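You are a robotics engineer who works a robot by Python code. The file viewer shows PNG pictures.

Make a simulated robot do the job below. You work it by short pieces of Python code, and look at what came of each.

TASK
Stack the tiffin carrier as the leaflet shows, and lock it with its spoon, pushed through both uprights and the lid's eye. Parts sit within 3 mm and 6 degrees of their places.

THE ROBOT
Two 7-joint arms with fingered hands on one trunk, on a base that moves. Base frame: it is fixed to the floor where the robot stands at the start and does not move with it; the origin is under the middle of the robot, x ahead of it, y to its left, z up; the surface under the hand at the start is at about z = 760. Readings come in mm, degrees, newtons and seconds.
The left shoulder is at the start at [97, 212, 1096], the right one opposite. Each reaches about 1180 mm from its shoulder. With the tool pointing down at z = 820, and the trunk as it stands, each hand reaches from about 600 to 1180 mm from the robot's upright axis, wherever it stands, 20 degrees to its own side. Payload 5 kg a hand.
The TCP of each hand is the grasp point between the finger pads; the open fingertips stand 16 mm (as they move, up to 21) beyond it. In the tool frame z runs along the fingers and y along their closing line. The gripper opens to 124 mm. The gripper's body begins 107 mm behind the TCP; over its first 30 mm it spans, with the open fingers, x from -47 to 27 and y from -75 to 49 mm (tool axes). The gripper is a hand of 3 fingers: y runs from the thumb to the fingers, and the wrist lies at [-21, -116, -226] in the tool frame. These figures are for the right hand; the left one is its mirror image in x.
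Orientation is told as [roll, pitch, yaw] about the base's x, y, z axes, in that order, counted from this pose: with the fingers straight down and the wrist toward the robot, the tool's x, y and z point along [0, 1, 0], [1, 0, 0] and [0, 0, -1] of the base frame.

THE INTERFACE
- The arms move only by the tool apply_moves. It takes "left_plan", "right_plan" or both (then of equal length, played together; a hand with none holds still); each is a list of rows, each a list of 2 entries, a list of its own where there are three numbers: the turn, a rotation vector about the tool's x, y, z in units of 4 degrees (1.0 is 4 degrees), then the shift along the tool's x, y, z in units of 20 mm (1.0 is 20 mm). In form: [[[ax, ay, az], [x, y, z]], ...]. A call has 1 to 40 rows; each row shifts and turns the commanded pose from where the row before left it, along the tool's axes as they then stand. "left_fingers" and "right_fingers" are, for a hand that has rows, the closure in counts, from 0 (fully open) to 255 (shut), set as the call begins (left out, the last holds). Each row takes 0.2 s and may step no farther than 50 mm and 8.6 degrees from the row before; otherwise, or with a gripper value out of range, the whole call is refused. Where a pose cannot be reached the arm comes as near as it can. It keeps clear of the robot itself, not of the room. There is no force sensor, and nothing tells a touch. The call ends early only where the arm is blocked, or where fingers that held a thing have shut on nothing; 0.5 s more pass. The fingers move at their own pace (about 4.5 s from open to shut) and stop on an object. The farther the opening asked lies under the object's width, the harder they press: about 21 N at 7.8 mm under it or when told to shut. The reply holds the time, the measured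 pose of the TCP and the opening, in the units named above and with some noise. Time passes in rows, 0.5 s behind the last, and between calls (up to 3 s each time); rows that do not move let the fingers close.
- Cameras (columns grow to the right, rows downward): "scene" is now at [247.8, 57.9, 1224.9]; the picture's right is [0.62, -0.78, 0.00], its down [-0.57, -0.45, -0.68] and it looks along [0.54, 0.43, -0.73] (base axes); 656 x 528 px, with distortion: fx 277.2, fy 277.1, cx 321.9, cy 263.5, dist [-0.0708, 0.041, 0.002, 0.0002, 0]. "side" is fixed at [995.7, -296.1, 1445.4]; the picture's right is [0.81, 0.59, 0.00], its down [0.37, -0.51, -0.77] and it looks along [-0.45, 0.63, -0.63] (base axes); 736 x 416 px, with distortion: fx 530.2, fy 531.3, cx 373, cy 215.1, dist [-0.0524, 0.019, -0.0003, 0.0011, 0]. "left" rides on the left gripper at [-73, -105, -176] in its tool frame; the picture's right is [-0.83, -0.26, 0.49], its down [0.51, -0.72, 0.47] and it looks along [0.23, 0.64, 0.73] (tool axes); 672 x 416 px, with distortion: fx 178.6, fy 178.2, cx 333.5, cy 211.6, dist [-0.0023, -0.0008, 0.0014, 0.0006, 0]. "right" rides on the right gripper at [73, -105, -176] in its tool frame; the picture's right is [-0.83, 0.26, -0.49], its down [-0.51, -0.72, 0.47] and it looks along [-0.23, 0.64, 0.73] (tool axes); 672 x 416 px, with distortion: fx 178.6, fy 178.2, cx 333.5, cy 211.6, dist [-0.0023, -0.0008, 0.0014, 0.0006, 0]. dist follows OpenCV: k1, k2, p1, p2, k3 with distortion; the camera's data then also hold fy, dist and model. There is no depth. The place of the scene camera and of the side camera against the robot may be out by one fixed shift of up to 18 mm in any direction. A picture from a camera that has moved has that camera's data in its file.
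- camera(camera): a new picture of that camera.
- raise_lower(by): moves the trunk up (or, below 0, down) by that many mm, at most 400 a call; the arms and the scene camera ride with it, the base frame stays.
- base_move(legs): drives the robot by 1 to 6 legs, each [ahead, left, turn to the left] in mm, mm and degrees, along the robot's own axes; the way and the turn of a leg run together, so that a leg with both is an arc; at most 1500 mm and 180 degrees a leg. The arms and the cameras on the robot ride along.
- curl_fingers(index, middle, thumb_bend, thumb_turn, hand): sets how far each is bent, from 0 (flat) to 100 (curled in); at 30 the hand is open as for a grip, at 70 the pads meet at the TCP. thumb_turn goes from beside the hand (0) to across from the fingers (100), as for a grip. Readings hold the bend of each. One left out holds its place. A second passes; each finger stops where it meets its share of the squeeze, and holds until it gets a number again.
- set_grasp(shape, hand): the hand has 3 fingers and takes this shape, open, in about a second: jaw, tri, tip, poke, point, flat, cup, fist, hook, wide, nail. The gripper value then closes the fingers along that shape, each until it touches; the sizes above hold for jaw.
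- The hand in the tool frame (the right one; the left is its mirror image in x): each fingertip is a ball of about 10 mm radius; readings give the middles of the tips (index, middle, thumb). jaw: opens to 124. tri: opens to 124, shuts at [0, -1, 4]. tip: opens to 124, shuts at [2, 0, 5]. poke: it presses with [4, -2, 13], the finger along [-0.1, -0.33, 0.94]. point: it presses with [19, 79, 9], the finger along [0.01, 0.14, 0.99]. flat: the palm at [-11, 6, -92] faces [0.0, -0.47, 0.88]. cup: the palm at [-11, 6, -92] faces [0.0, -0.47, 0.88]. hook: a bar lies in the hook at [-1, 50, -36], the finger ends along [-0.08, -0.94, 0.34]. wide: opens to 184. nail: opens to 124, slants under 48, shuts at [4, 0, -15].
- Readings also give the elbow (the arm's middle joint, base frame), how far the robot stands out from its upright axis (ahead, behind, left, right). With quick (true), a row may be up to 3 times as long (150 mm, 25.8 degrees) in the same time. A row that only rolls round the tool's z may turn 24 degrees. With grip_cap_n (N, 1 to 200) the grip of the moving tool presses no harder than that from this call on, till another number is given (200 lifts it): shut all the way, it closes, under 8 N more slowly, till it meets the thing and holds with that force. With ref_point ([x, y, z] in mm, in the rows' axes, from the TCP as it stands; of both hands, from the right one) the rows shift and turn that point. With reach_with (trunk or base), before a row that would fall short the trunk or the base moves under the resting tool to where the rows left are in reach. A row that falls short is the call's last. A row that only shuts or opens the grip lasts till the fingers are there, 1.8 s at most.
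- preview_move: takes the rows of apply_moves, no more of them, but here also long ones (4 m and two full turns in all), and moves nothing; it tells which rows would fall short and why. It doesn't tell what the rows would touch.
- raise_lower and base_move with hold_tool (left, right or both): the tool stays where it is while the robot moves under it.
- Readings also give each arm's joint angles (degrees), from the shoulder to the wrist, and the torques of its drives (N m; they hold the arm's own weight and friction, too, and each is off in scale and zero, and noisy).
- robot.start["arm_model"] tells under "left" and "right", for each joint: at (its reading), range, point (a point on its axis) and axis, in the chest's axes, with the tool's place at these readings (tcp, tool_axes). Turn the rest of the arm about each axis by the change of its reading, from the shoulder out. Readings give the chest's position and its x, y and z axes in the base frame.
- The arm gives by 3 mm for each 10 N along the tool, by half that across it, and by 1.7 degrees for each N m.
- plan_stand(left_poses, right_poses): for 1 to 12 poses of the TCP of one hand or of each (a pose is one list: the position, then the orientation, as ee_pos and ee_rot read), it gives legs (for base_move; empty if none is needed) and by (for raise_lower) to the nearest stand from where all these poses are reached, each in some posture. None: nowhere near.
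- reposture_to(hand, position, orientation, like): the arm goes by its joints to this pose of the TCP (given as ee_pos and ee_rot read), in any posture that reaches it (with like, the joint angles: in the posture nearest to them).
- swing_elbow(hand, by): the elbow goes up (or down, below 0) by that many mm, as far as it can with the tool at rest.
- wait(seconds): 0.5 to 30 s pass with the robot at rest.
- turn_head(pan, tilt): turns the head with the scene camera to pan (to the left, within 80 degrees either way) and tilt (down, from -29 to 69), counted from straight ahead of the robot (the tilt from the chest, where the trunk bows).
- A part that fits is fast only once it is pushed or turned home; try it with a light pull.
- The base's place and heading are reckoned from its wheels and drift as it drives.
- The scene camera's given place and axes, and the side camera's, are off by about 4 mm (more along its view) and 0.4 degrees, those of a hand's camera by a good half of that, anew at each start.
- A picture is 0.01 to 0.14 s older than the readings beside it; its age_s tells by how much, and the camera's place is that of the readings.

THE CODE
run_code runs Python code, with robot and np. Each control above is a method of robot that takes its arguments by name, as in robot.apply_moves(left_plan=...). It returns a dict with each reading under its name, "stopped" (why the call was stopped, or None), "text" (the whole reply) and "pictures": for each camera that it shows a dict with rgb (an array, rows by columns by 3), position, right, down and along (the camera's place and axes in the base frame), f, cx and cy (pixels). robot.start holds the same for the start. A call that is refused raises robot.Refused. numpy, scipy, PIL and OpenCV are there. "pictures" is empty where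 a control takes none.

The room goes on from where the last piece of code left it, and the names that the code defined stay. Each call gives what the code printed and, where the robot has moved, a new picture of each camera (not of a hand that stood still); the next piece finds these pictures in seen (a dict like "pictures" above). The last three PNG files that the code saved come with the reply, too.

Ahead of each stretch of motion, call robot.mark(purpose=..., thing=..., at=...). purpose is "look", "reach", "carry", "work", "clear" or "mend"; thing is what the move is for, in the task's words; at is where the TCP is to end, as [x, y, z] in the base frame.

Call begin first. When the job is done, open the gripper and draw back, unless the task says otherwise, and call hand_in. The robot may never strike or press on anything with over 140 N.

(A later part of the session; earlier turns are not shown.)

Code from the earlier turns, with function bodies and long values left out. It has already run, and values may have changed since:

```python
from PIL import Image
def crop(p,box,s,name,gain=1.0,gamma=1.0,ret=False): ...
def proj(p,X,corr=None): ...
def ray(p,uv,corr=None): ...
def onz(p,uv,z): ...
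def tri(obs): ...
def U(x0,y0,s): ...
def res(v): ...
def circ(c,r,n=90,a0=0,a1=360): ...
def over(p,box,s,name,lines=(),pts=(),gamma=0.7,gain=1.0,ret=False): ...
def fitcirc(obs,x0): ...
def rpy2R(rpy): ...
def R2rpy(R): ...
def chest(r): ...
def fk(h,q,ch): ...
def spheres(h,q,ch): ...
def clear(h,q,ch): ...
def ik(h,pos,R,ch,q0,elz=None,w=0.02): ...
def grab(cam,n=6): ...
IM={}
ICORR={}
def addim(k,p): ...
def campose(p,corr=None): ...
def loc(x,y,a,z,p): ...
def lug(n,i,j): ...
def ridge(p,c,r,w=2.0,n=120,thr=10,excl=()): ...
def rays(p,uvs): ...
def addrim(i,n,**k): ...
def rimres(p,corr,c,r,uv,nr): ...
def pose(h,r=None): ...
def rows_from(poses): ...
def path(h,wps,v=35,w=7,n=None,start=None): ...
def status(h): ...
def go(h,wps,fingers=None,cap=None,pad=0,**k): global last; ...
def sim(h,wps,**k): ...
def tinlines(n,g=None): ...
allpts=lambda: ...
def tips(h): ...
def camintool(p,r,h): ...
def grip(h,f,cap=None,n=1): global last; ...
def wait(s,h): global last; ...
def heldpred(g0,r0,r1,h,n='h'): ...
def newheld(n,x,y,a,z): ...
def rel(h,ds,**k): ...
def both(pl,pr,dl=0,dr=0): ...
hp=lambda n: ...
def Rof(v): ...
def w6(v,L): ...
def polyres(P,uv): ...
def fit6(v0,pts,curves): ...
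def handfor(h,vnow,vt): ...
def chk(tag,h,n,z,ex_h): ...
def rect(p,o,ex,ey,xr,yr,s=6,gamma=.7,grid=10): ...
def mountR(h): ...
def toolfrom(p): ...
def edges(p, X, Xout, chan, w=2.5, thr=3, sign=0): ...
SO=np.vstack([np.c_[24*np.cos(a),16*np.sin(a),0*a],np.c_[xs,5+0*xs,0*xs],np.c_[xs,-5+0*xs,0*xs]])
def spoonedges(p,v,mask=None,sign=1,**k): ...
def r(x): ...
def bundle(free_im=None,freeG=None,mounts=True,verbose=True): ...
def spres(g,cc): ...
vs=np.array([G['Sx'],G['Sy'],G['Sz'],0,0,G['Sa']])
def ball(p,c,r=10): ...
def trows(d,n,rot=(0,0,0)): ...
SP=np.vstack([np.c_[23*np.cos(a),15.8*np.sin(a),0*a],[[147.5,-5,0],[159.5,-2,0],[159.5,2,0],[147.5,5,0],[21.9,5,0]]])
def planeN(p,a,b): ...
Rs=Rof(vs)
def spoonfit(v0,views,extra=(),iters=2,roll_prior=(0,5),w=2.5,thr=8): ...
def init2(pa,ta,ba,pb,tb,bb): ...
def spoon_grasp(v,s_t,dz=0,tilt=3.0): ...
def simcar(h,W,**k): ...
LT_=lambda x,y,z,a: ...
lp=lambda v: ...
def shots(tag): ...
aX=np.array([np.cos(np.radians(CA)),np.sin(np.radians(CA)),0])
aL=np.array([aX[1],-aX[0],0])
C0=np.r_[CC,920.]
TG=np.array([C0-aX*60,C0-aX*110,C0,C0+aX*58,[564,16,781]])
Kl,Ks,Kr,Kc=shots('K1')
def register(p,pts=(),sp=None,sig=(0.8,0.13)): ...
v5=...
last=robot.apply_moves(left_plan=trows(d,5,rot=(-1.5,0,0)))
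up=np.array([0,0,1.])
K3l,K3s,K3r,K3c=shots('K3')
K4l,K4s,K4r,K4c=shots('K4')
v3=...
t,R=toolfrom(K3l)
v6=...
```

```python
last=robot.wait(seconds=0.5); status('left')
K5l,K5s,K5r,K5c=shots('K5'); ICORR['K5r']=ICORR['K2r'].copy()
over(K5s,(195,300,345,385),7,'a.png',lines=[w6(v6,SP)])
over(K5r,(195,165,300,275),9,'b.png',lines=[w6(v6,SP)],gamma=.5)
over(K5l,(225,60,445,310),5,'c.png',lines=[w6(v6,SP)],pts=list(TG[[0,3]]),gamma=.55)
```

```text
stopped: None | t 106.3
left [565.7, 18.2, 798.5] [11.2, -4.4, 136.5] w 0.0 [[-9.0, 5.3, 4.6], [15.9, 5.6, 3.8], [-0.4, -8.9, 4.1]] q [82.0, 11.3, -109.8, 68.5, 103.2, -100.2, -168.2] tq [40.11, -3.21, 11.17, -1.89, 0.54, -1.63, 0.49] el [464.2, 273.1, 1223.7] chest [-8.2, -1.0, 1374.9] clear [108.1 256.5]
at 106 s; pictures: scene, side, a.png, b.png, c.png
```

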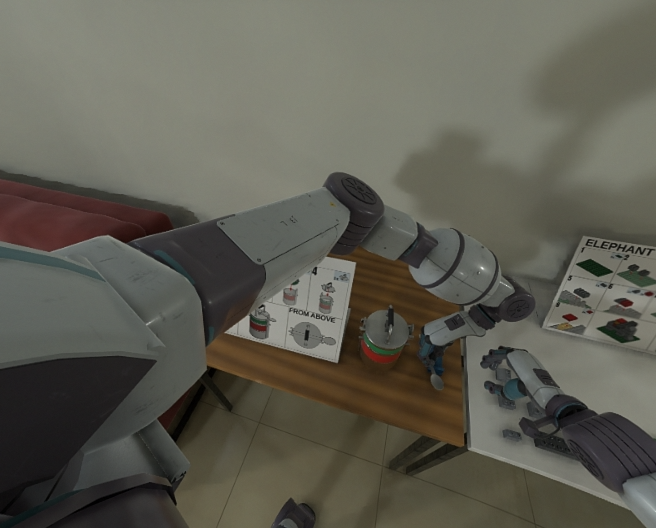

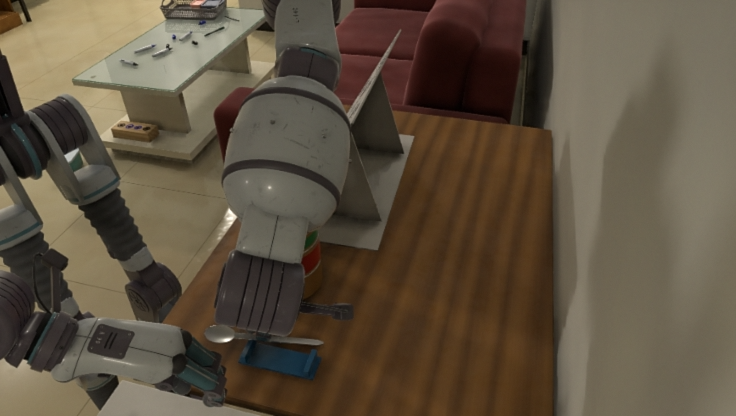

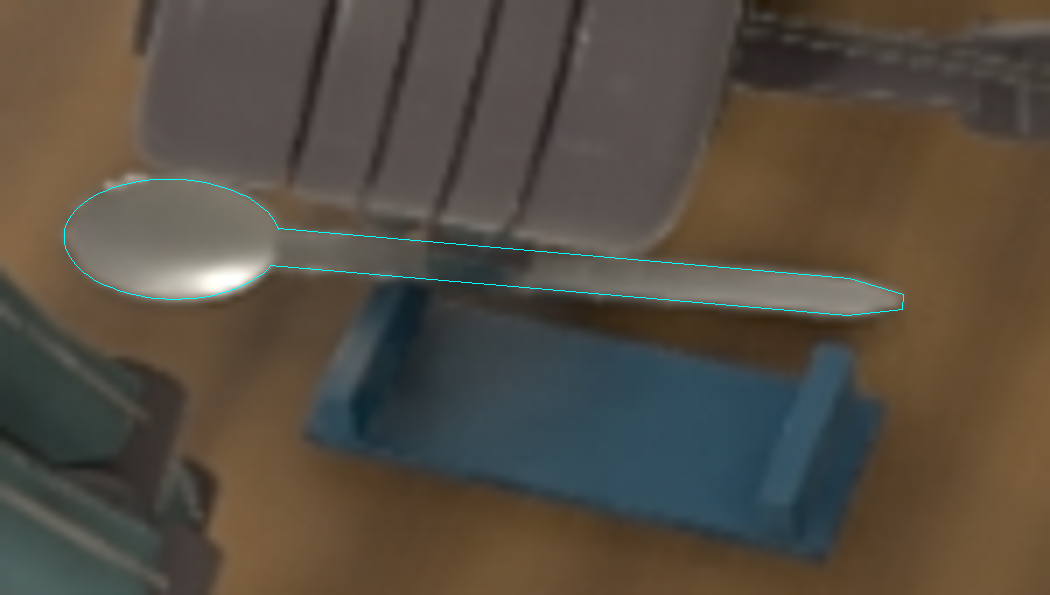

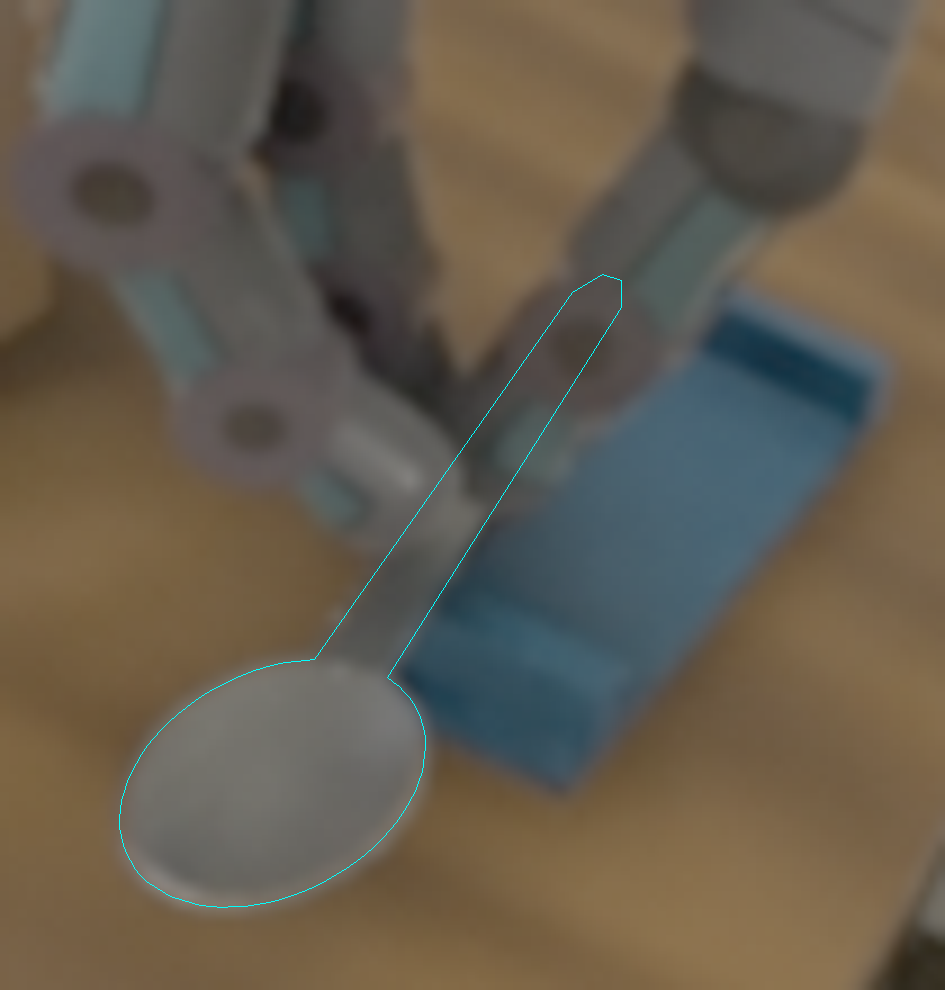

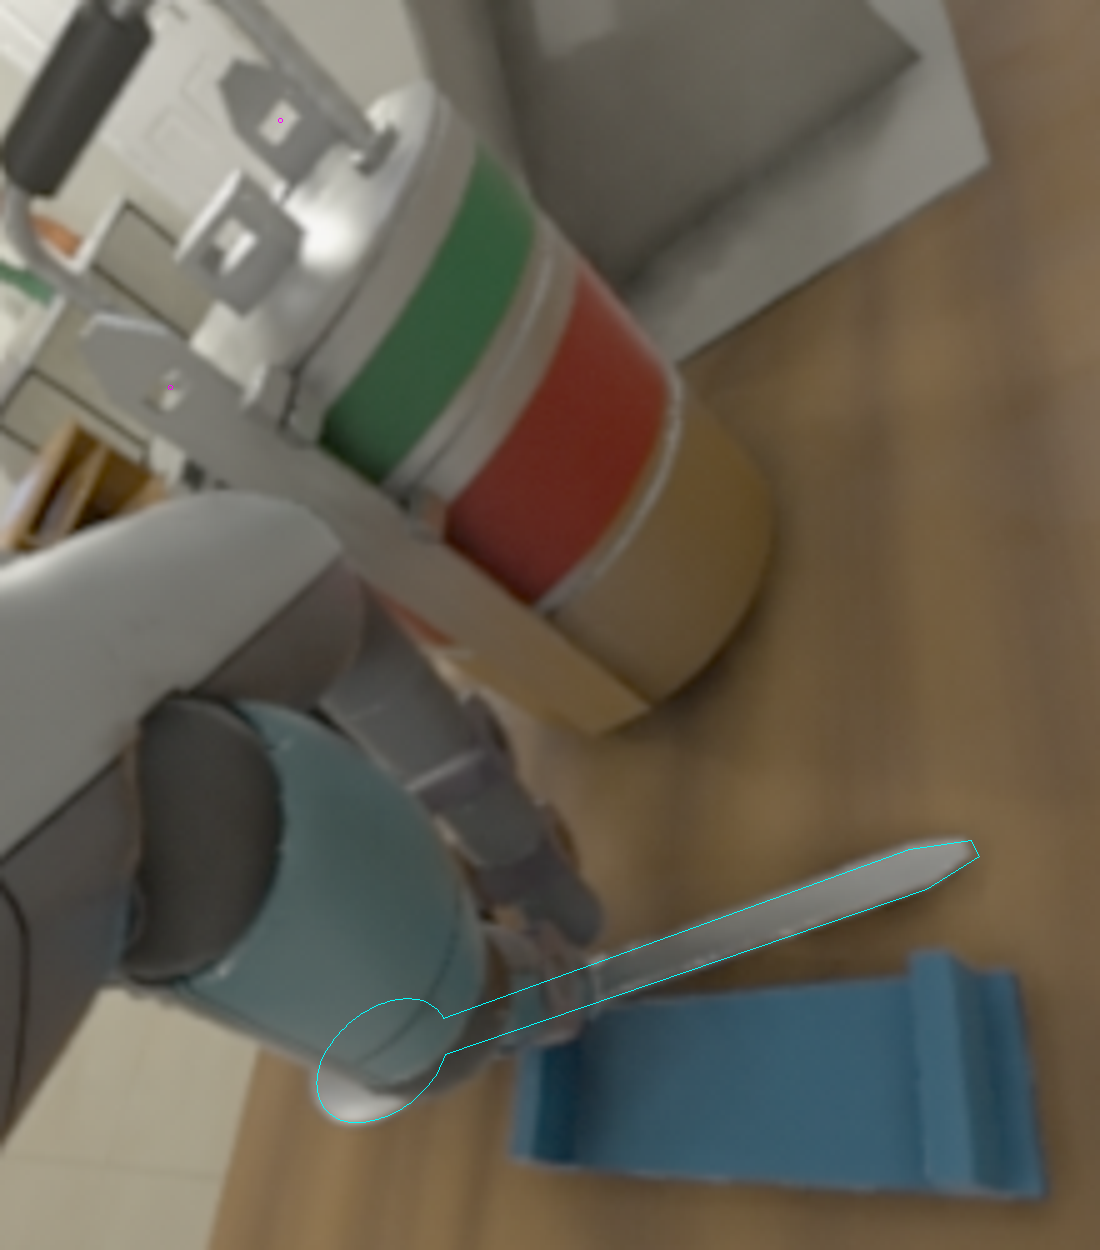

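```python
import inspect
pl,ps,pr,pc=shots('L0')
print([ (k,type(v)) for k,v in last.items() if k!='pictures'][:40])
status('left')
crop(pl,(0,0,672,416),2,'a.png',gamma=.7)
crop(pr,(0,0,672,416),2,'b.png',gamma=.7)
c=proj(ps,w6(v6,[70,0,0])); print(c)
crop(ps,(int(c[0]-80),int(c[1]-60),int(c[0]+80),int(c[1]+60)),7,'c.png',gamma=.7)
```

```text
[('stopped', <class 'NoneType'>), ('text', <class 'str'>), ('clock', <class 'float'>), ('left_ee_pos', <class 'list'>), ('left_ee_rot', <class 'list'>), ('left_gripper_width', <class 'float'>), ('left_shape', <class 'str'>), ('left_bend', <class 'list'>), ('left_fingertips', <class 'list'>), ('left_joint angles', <class 'list'>), ('left_joint torques', <class 'list'>), ('left_elbow', <class 'list'>), ('right_ee_pos', <class 'list'>), ('right_ee_rot', <class 'list'>), ('right_gripper_width', <class 'float'>), ('right_shape', <class 'str'>), ('right_bend', <class 'list'>), ('right_fingertips', <class 'list'>), ('right_joint angles', <class 'list'>), ('right_joint torques', <class 'list'>), ('right_elbow', <class 'list'>), ('trunk travel left (down, up)', <class 'list'>), ('robot x, y, heading', <class 'list'>), ('stands out', <class 'list'>), ('chest position', <class 'list'>), ('chest axes', <class 'list'>), ('head pan, tilt', <class 'list'>)]
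stopped: None | t 106.3
left [565.7, 18.2, 798.5] [11.2, -4.4, 136.5] w 0.0 [[-9.0, 5.3, 4.6], [15.9, 5.6, 3.8], [-0.4, -8.9, 4.1]] q [82.0, 11.3, -109.8, 68.5, 103.2, -100.2, -168.2] tq [40.11, -3.21, 11.17, -1.89, 0.54, -1.63, 0.49] el [464.2, 273.1, 1223.7] chest [-8.2, -1.0, 1374.9] clear [108.1 256.5]
[265.4 337.6]
at 106 s; pictures: a.png, b.png, c.png
```

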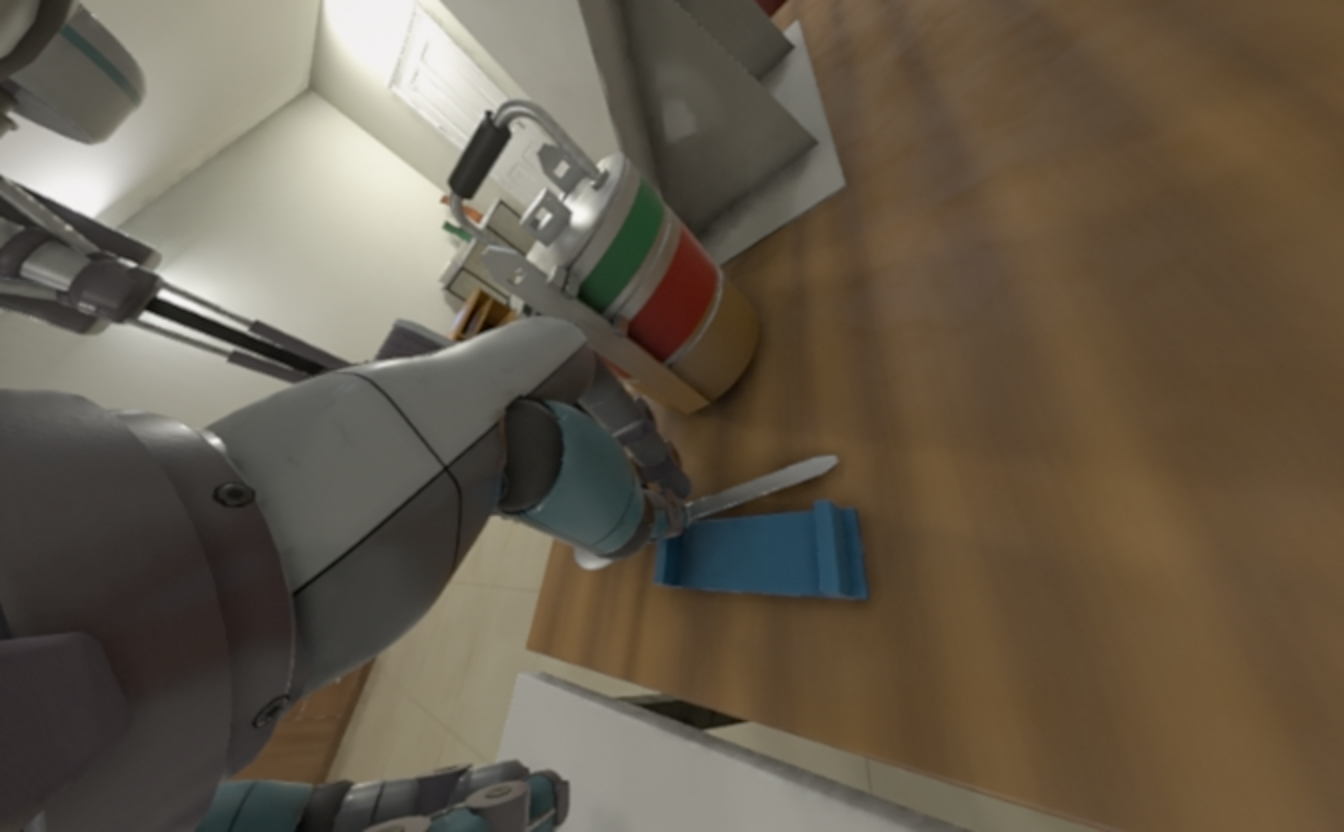

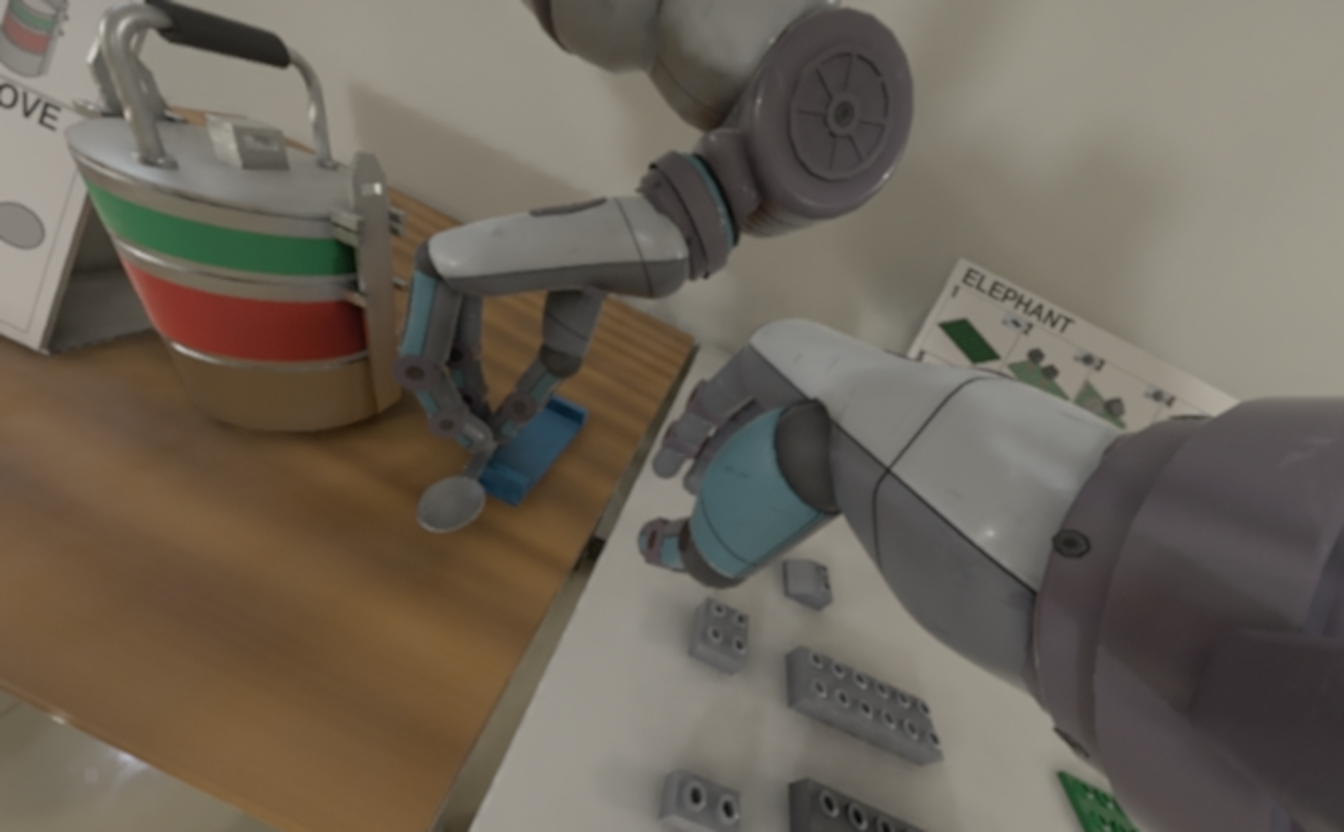

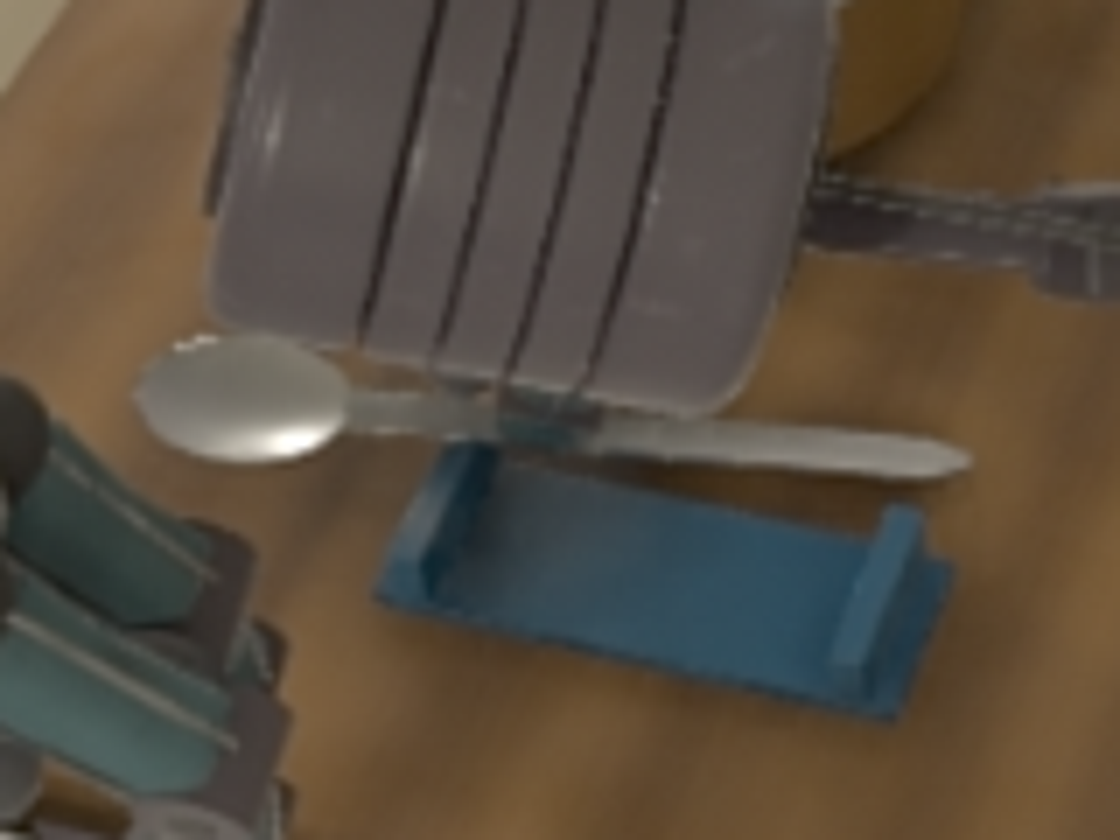

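```python
for n in ['v1','v2','v3','v4','v5','v6']:
    if n in globals():
        v=globals()[n]
        try: print(n,np.round(v,1), w6(v,[159.5,0,0]).round(1))
        except Exception as e: print(n,e)
T=tips('left'); print(np.round(T,1))
print('tips in spoon frame',[(Rof(v6).T@(t-v6[:3])).round(1) for t in T])
c=proj(pl,w6(v6,[70,0,0])); print(c)
a=crop(pl,(int(c[0]-70),int(c[1]-50),int(c[0]+90),int(c[1]+50)),8,'a.png',gamma=.6)
c=proj(pr,w6(v6,[50,0,0])); print(c)
crop(pr,(int(c[0]-50),int(c[1]-45),int(c[0]+60),int(c[1]+45)),10,'b.png',gamma=.6)
c=proj(pc,w6(v6,[70,0,0])); print(c)
crop(pc,(int(c[0]-60),int(c[1]-50),int(c[0]+60),int(c[1]+50)),9,'c.png',gamma=.6)
```

```text
v3 [518.7 -27.9 793.4   3.3  11.4  44.1] [631.1  80.8 761.9]
v4 [520.1 -30.3 793.7   1.6  11.3  45.8] [629.2  81.8 762.4]
v5 [520.  -30.7 794.5   3.8  11.9  45.8] [628.8  81.2 761.7]
v6 [515.  -24.6 793.6   1.2   9.7  37.6] [639.6  71.3 766.7]
[[567.   27.9 792.7]
 [550.4  10.2 798.3]
 [571.6  12.  793.7]]
tips in spoon frame [array([72.3, 10.1, 11.2]), array([47.7,  6.3, 12.8]), array([66.2, -5.3, 11.6])]
[345.1 255.6]
[242.  226.3]
[429.1 358.6]
at 106 s; pictures: a.png, b.png, c.png
```

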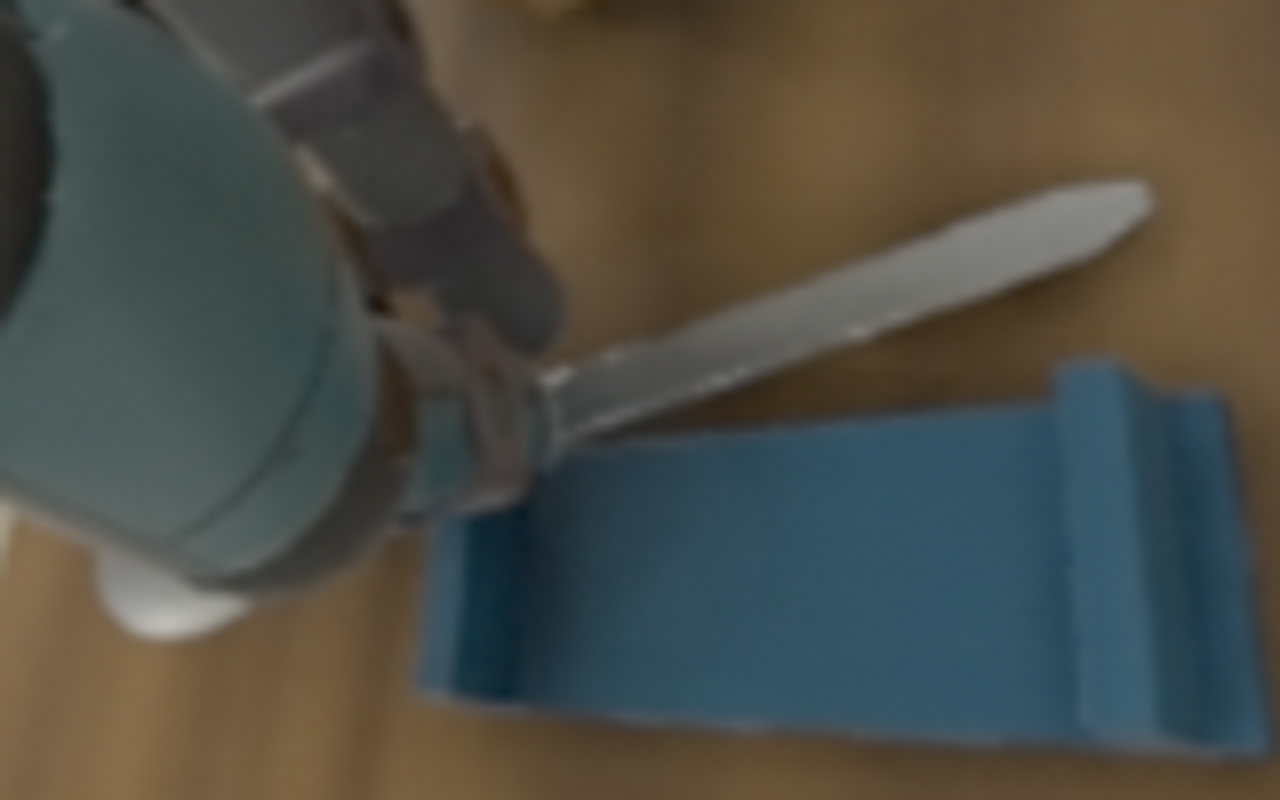

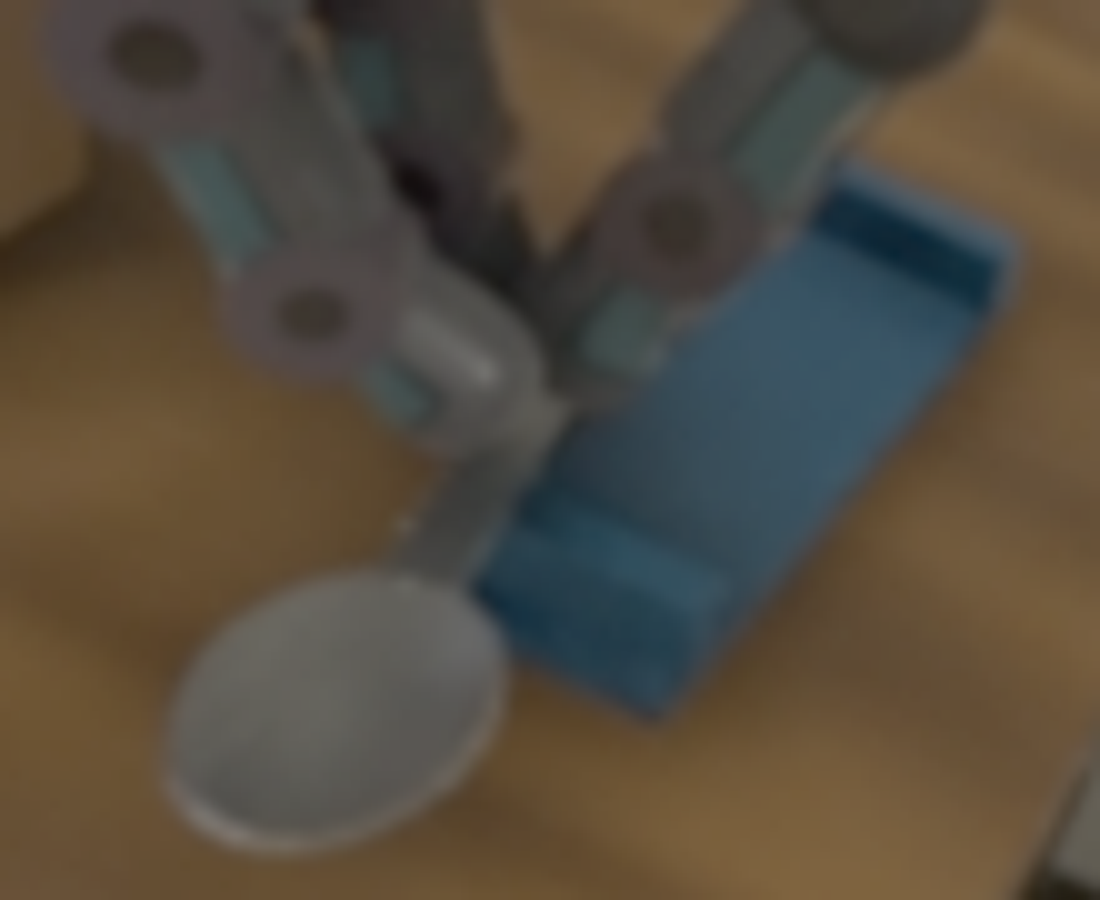

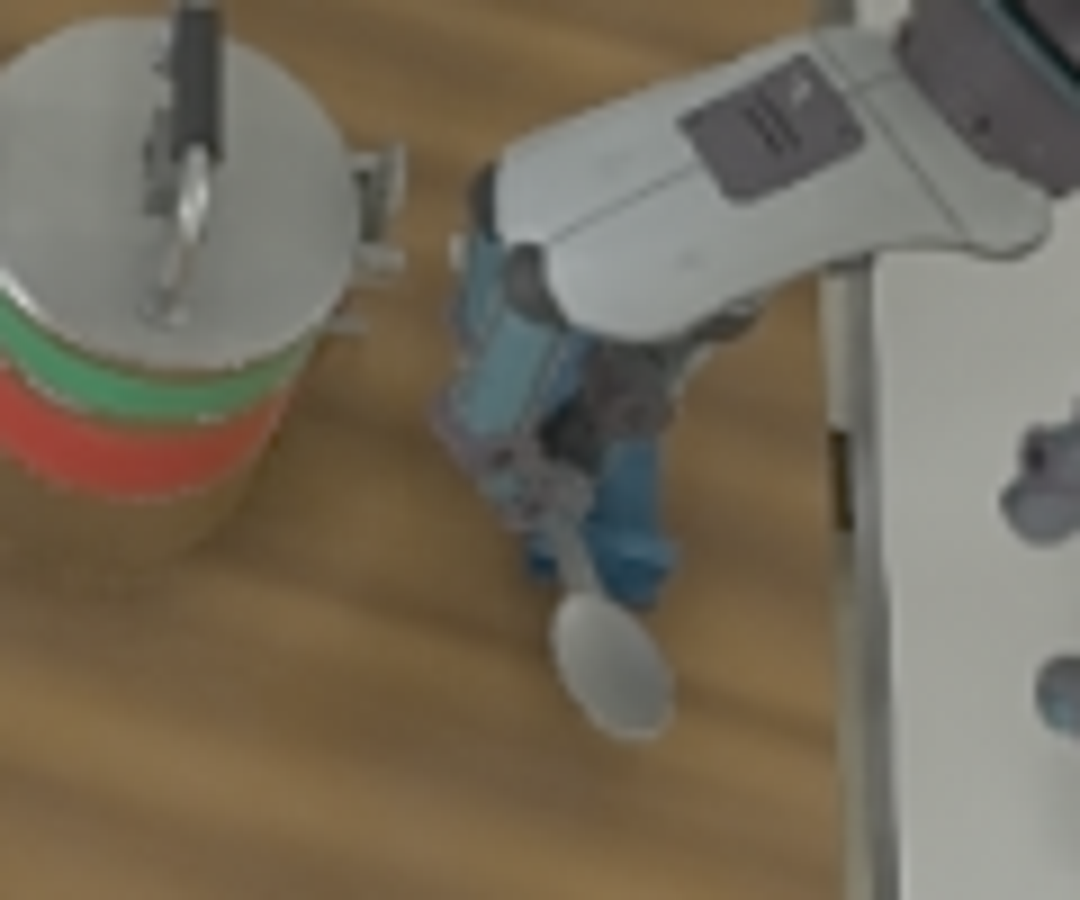

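```python
print(list(IM.keys()))
print({k:ICORR[k].round(2).tolist() for k in IM if k.startswith('K')})
for s in 'lsrc': ICORR['L0'+s]=ICORR['K5'+s].copy()
t=w6(v6,[159.5,0,0]); t2=onz(ps,proj(ps,t),762.2); print(t,t2)
d=t2-v6[:3]; print(np.linalg.norm(d)); d/=np.linalg.norm(d)
v6b=np.r_[t2-159.5*d,2,-np.degrees(np.arcsin(d[2])),np.degrees(np.arctan2(d[1],d[0]))]; print(v6b)
c=proj(pc,t); box=(int(c[0]-14),int(c[1]-14),int(c[0]+14),int(c[1]+14))
A=[over(pc,box,16,None,lines=[w6(v,SP)],ret=True) for v in (v6,v6b)]+[crop(pc,box,16,None,gamma=.7,ret=True)]
Image.fromarray(np.hstack([np.array(a) for a in A])).save('a.png')
A=[]
for k,v in (('K3l',v5),('K4l',v5),('L0l',v6)):
    if k in IM:
        p=IM[k]; c=proj(p,w6(v,[150,0,0])); box=(int(c[0]-35),int(c[1]-35),int(c[0]+35),int(c[1]+35))
        A.append(np.array(crop(p,box,7,None,gamma=.8,gain=1.5,ret=True)))
Image.fromarray(np.hstack(A)).save('b.png')
A=[]
for k,v in (('K2s',v5),('K3s',v5),('K4s',v5),('L0s',v6)):
    if k in IM:
        p=IM[k]; box=(200,310,340,380)
        A.append(np.array(crop(p,box,5,None,gamma=.8,gain=1.3,ret=True)))
Image.fromarray(np.vstack(A)).save('c.png')
```

```text
['Ascene', 'Aleft', 'Aright', 'Bscene', 'Bside', 'Bleft', 'Bright', 'C1', 'C2', 'C2s', 'C3', 'C4', 'C6', 'C6s', 'C6c', 'C6r', 'C8', 'C8s', 'C8c', 'C9', 'C9s', 'C9c', 'D1', 'D1s', 'E1', 'E1l', 'E1s', 'E1c', 'E2', 'E3', 'E3l', 'E3s', 'F1', 'F1s', 'F1c', 'F2', 'F2s', 'F2c', 'F3', 'F3s', 'F3c', 'H1', 'H1l', 'H1s', 'H1c', 'H2', 'H2l', 'H2s', 'H2c', 'H3', 'H3l', 'H3s', 'H3c', 'H4', 'H4s', 'H4l', 'H5', 'H5s', 'H5l', 'J1', 'J1s', 'J1r', 'J1c', 'J2', 'J2s', 'J2r', 'J2c', 'J3l', 'J3s', 'J3r', 'J3c', 'J4l', 'J4s', 'J4r', 'J4c', 'K1l', 'K1s', 'K1r', 'K1c', 'K2l', 'K2s', 'K2r', 'K2c', 'K3l', 'K3s', 'K3r', 'K3c', 'K4l', 'K4s', 'K4r', 'K4c', 'K5l',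 'K5s', 'K5r', 'K5c', 'L0l', 'L0s', 'L0r', 'L0c']
{'K1l': [-0.3, -0.52, 0.17, 0.07, -0.03, 0.02], 'K1s': [0.0, 0.0, 0.0, 0.0, 0.0, 0.0], 'K1r': [-0.0, -0.37, 0.05, -0.0, 0.08, 0.05], 'K1c': [-0.04, -0.14, -0.0, -0.04, 0.04, -0.0], 'K2l': [0.4, 0.88, -0.18, -0.07, 0.04, 0.03], 'K2s': [0.0, 0.0, 0.0, 0.0, 0.0, 0.0], 'K2r': [0.07, -0.29, 0.08, 0.01, 0.06, 0.03], 'K2c': [0.0, 0.0, 0.0, 0.0, 0.0, 0.0], 'K3l': [0.4, 0.88, -0.18, -0.07, 0.04, 0.03], 'K3s': [0.0, 0.0, 0.0, 0.0, 0.0, 0.0], 'K3r': [0.07, -0.29, 0.08, 0.01, 0.06, 0.03], 'K3c': [0.0, 0.0, 0.0, 0.0, 0.0, 0.0], 'K4l': [0.2, 0.44, -0.09, -0.04, 0.02, 0.01], 'K4s': [0.0, 0.0, 0.0, 0.0, 0.0, 0.0], 'K4r': [0.07, -0.29, 0.08, 0.01, 0.06, 0.03], 'K4c': [0.0, 0.0, 0.0, 0.0, 0.0, 0.0], 'K5l': [0.0, 0.0, 0.0, 0.0, 0.0, 0.0], 'K5s': [0.0, 0.0, 0.0, 0.0, 0.0, 0.0], 'K5r': [0.07, -0.29, 0.08, 0.01, 0.06, 0.03], 'K5c': [0.0, 0.0, 0.0, 0.0, 0.0, 0.0]}
[639.6  71.3 766.7] [637.2  73.8 762.2]
159.93266639514684
[515.4 -24.3 793.5   2.   11.3  38.8]
at 106 s; pictures: a.png, b.png, c.png
```

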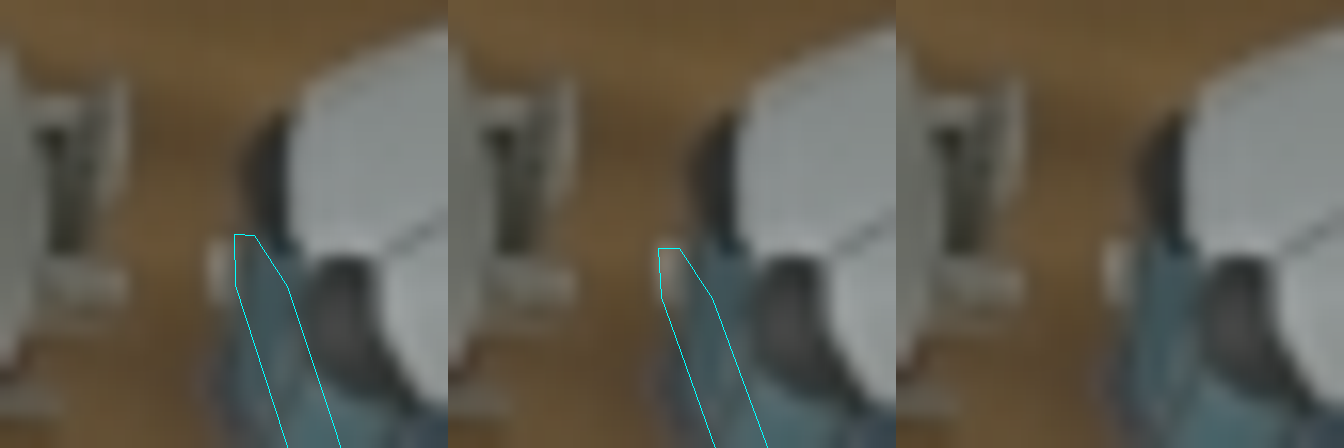

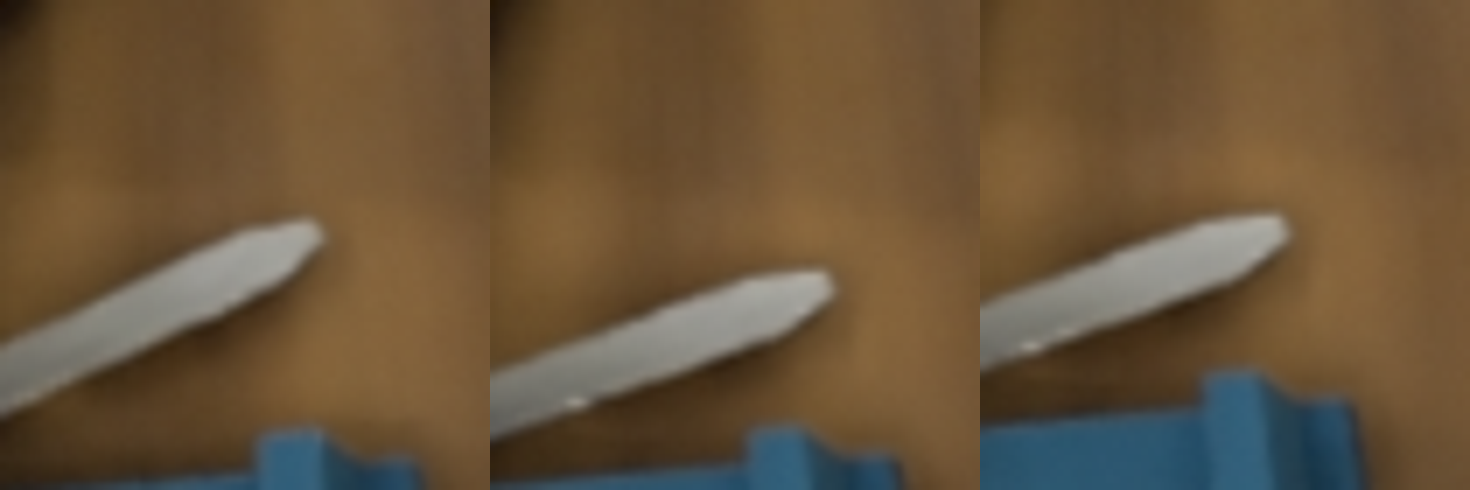

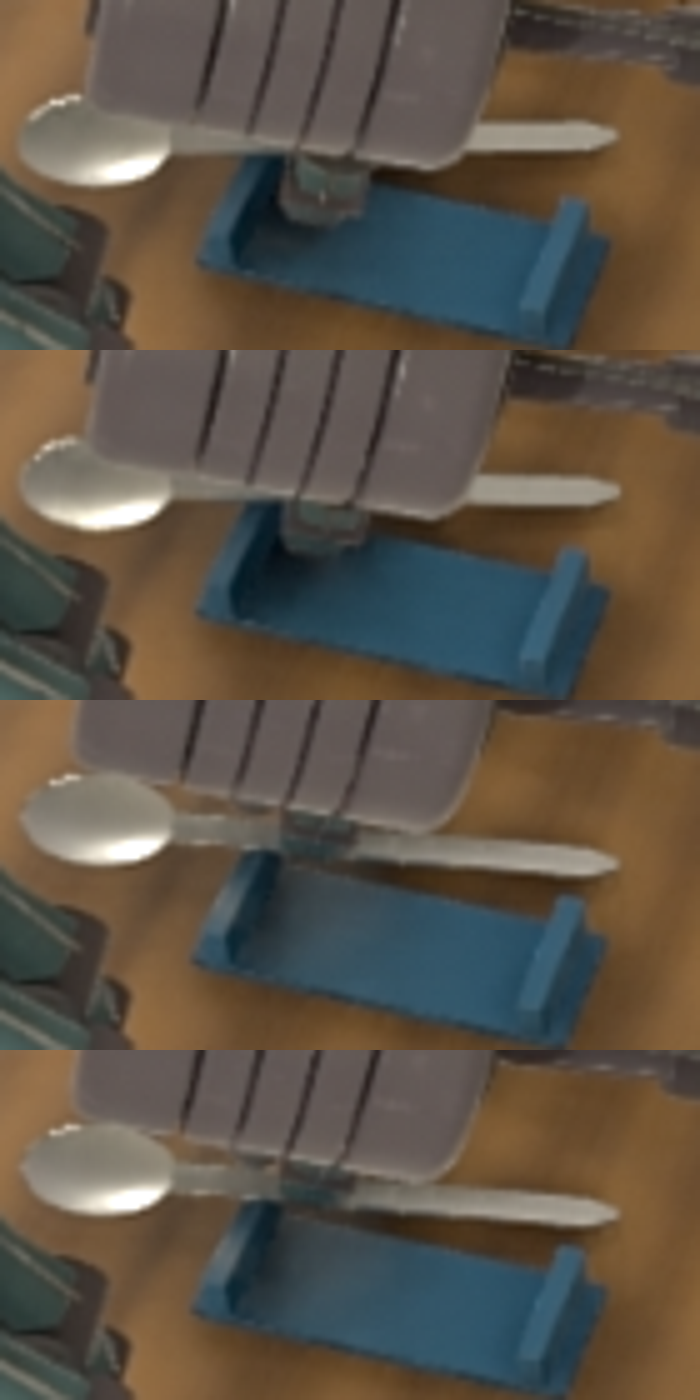

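```python
p,R=pose('left')
# carrier near-upright points in left tool frame
for z in (790,830,870,908,937):
    print(z,[(R.T@(np.r_[(C0-aX*66+aL*l)[:2],z]-p)).round(0) for l in (-15,15)])
pr_,Rr=pose('right')
for L in ([9,25,4],[20,60,-50],[20,55,-110],[-30,55,-110],[31,0,-130],[73,-105,-176]):
    print(L,(R.T@(pr_+Rr@np.array(L)-p)).round(0))
print(robot.start['text'][:1500])
```

```text
790 [array([-16.,  72.,  11.]), array([-44.,  63.,   5.])]
830 [array([ -9.,  75., -28.]), array([-37.,  66., -34.])]
870 [array([ -1.,  78., -67.]), array([-29.,  69., -73.])]
908 [array([   6.,   81., -104.]), array([ -21.,   72., -111.])]
937 [array([  12.,   83., -133.]), array([ -16.,   74., -139.])]
[9, 25, 4] [  65. -108.  -39.]
[20, 60, -50] [  60. -110. -104.]
[20, 55, -110] [  93. -110. -154.]
[-30, 55, -110] [ 107. -158. -145.]
[31, 0, -130] [ 146.  -83. -148.]
[73, -105, -176] [ 245.  -11. -148.]
clock: 0.0
left_ee_pos: [571.4, 566.2, 1030.3]
left_ee_rot: [0.0, -0.1, 0.0]
left_gripper_width: 123.6
left_shape: jaw
left_bend: [30.0, 30.0, 30.0, 97.0]
left_fingertips: [[-9.4, 70.7, 4.7], [15.5, 71.1, 5.0], [-0.3, -72.0, 2.1]]
left_joint angles: [37.9, 71.7, 35.1, 116.8, 76.1, -95.7, 15.6]
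left_joint torques: [13.21, 34.87, 12.54, -1.09, -0.11, 1.02, 0.51]
left_elbow: [132.5, 673.0, 967.2]
right_ee_pos: [693.4, -6.3, 1028.0]
right_ee_rot: [-0.1, 0.0, 0.0]
right_gripper_width: 123.6
right_shape: jaw
right_bend: [30.0, 30.0, 30.0, 97.0]
right_fingertips: [[8.8, 71.6, 4.2], [-15.6, 72.5, 5.2], [0.0, -72.1, 2.7]]
right_joint angles: [111.6, 25.8, -52.6, 117.6, 51.1, -115.2, 67.4]
right_joint torques: [39.84, 2.29, 15.14, 2.86, -1.01, 0.74, -0.11]
right_elbow: [531.1, -394.9, 1006.5]
trunk travel left (down, up): [-285.0, 279.0]
robot x, y, heading: [0.7, 4.7, 0.1]
stands out: [789.0, 296.0, 755.0, 483.0]
chest position: [80.3, 0.4, 1106.5]
chest axes: [[0.8122, 0.0, -0.5833], [0.0, 1.0, 0.0], [0.5833, 0.0, 0.8122]]
head pan, tilt: [38.5, 46.8]
at 106 s; pictures: none, as the robot has not moved
```

```python
robot.mark(purpose='mend',thing='spoon',at=[593,-8,812])
rel('left',[[2,-2,8],[27,-26,14]],v=14)
last=robot.set_grasp(shape='nail',hand='left'); status('left'); print(last['left_bend'])
pl,ps,pr,pc=shots('L1')
ICORR['L1r']=ICORR['K2r'].copy()
crop(pr,(170,90,370,290),5,'a.png',gamma=.6)
```

```text
stopped: None | t 107.7
left [592.9, -7.5, 814.4] [11.3, -4.5, 136.6] w 0.0 [[-9.0, 5.3, 4.6], [15.9, 5.6, 3.8], [-0.4, -8.9, 4.1]] q [82.1, 7.1, -108.3, 61.4, 103.5, -103.0, -170.8] tq [42.31, -2.98, 10.83, -1.82, 0.43, -1.65, 0.52] el [468.5, 234.0, 1220.2] chest [-8.1, -1.2, 1374.9] clear [138.3 239.8]
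stopped: None | t 108.6
left [592.7, -7.2, 814.4] [11.2, -4.4, 136.6] w 111.8 [[-0.9, 67.2, 3.8], [13.0, -6.0, -53.3], [0.1, -68.1, 4.5]] q [82.2, 7.2, -108.3, 61.6, 103.5, -102.9, -170.7] tq [41.77, -3.83, 11.17, -2.74, 0.55, -1.64, 0.5] el [466.1, 237.9, 1225.5] chest [-8.2, -1.0, 1374.9] clear [138.4 239.7]
[32.0, 91.0, 33.0, 98.0]
at 109 s; pictures: scene, left, side, a.png
```

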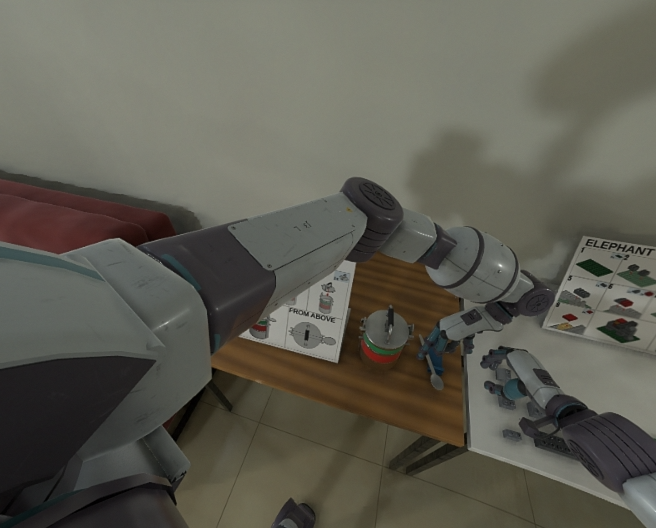

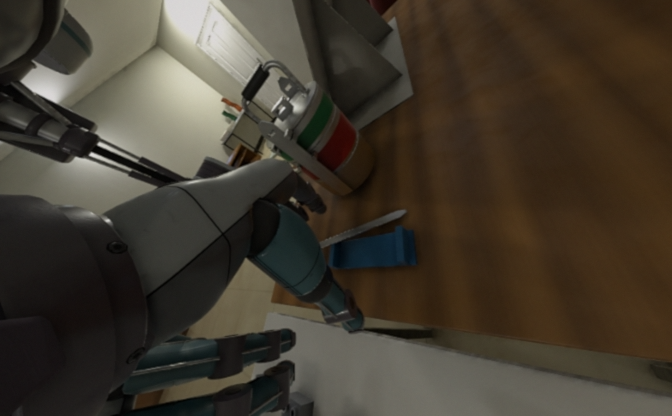

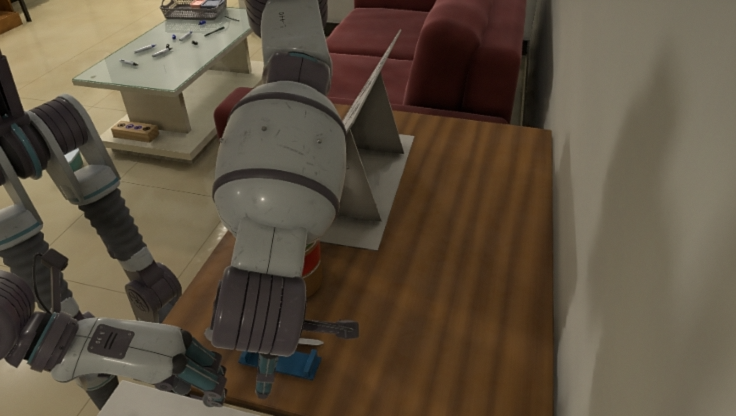

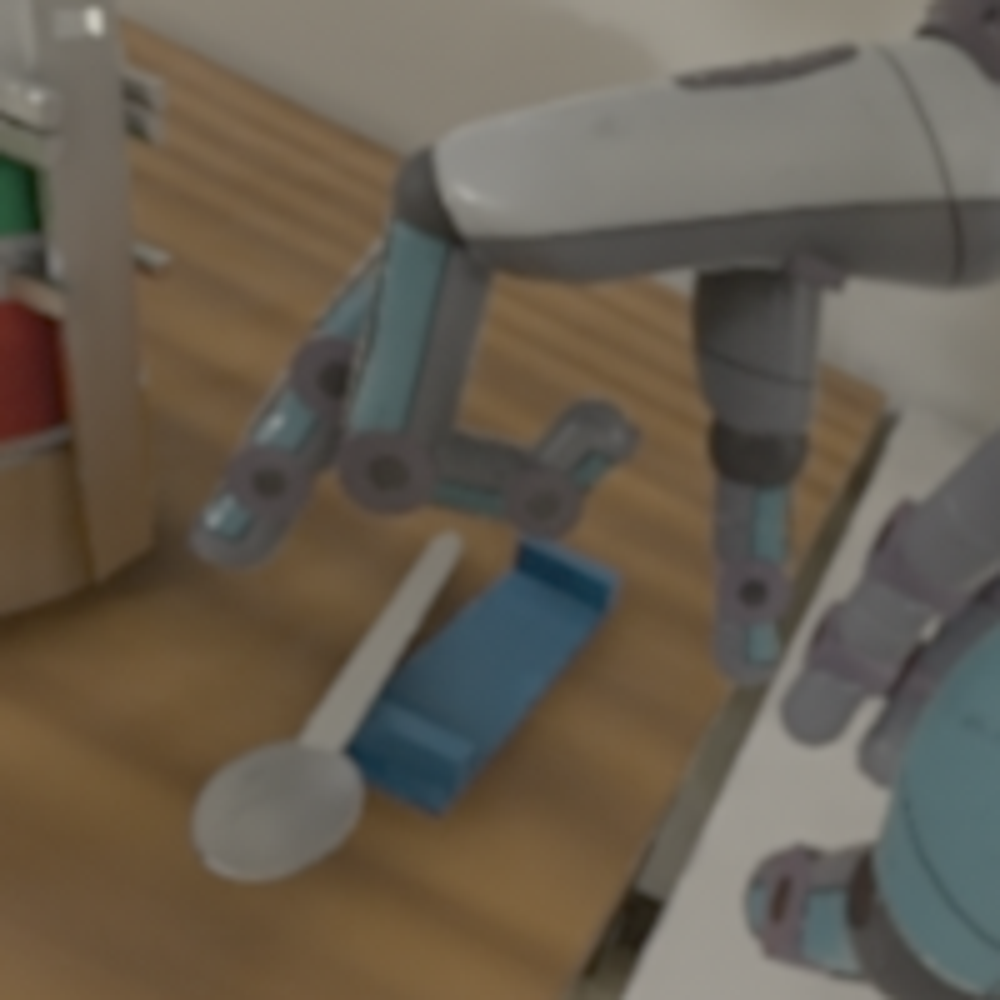

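```python
print(SO.shape, SO[:,0].min(), SO[:,0].max())
A=[]
for p in (pr,pl,pc):
    uv=proj(p,w6(v6b,SP)); lo=uv.min(0)-8; hi=uv.max(0)+8; c=(lo+hi)/2; h=52
    box=(int(c[0]-h),int(c[1]-h),int(c[0]+h),int(c[1]+h))
    A.append(np.array(over(p,box,6,None,lines=[w6(v6b,SP)],ret=True)))
Image.fromarray(np.hstack(A)).save('a.png')
```

```text
(121, 3) -23.0 145.0
at 109 s; pictures: a.png
```

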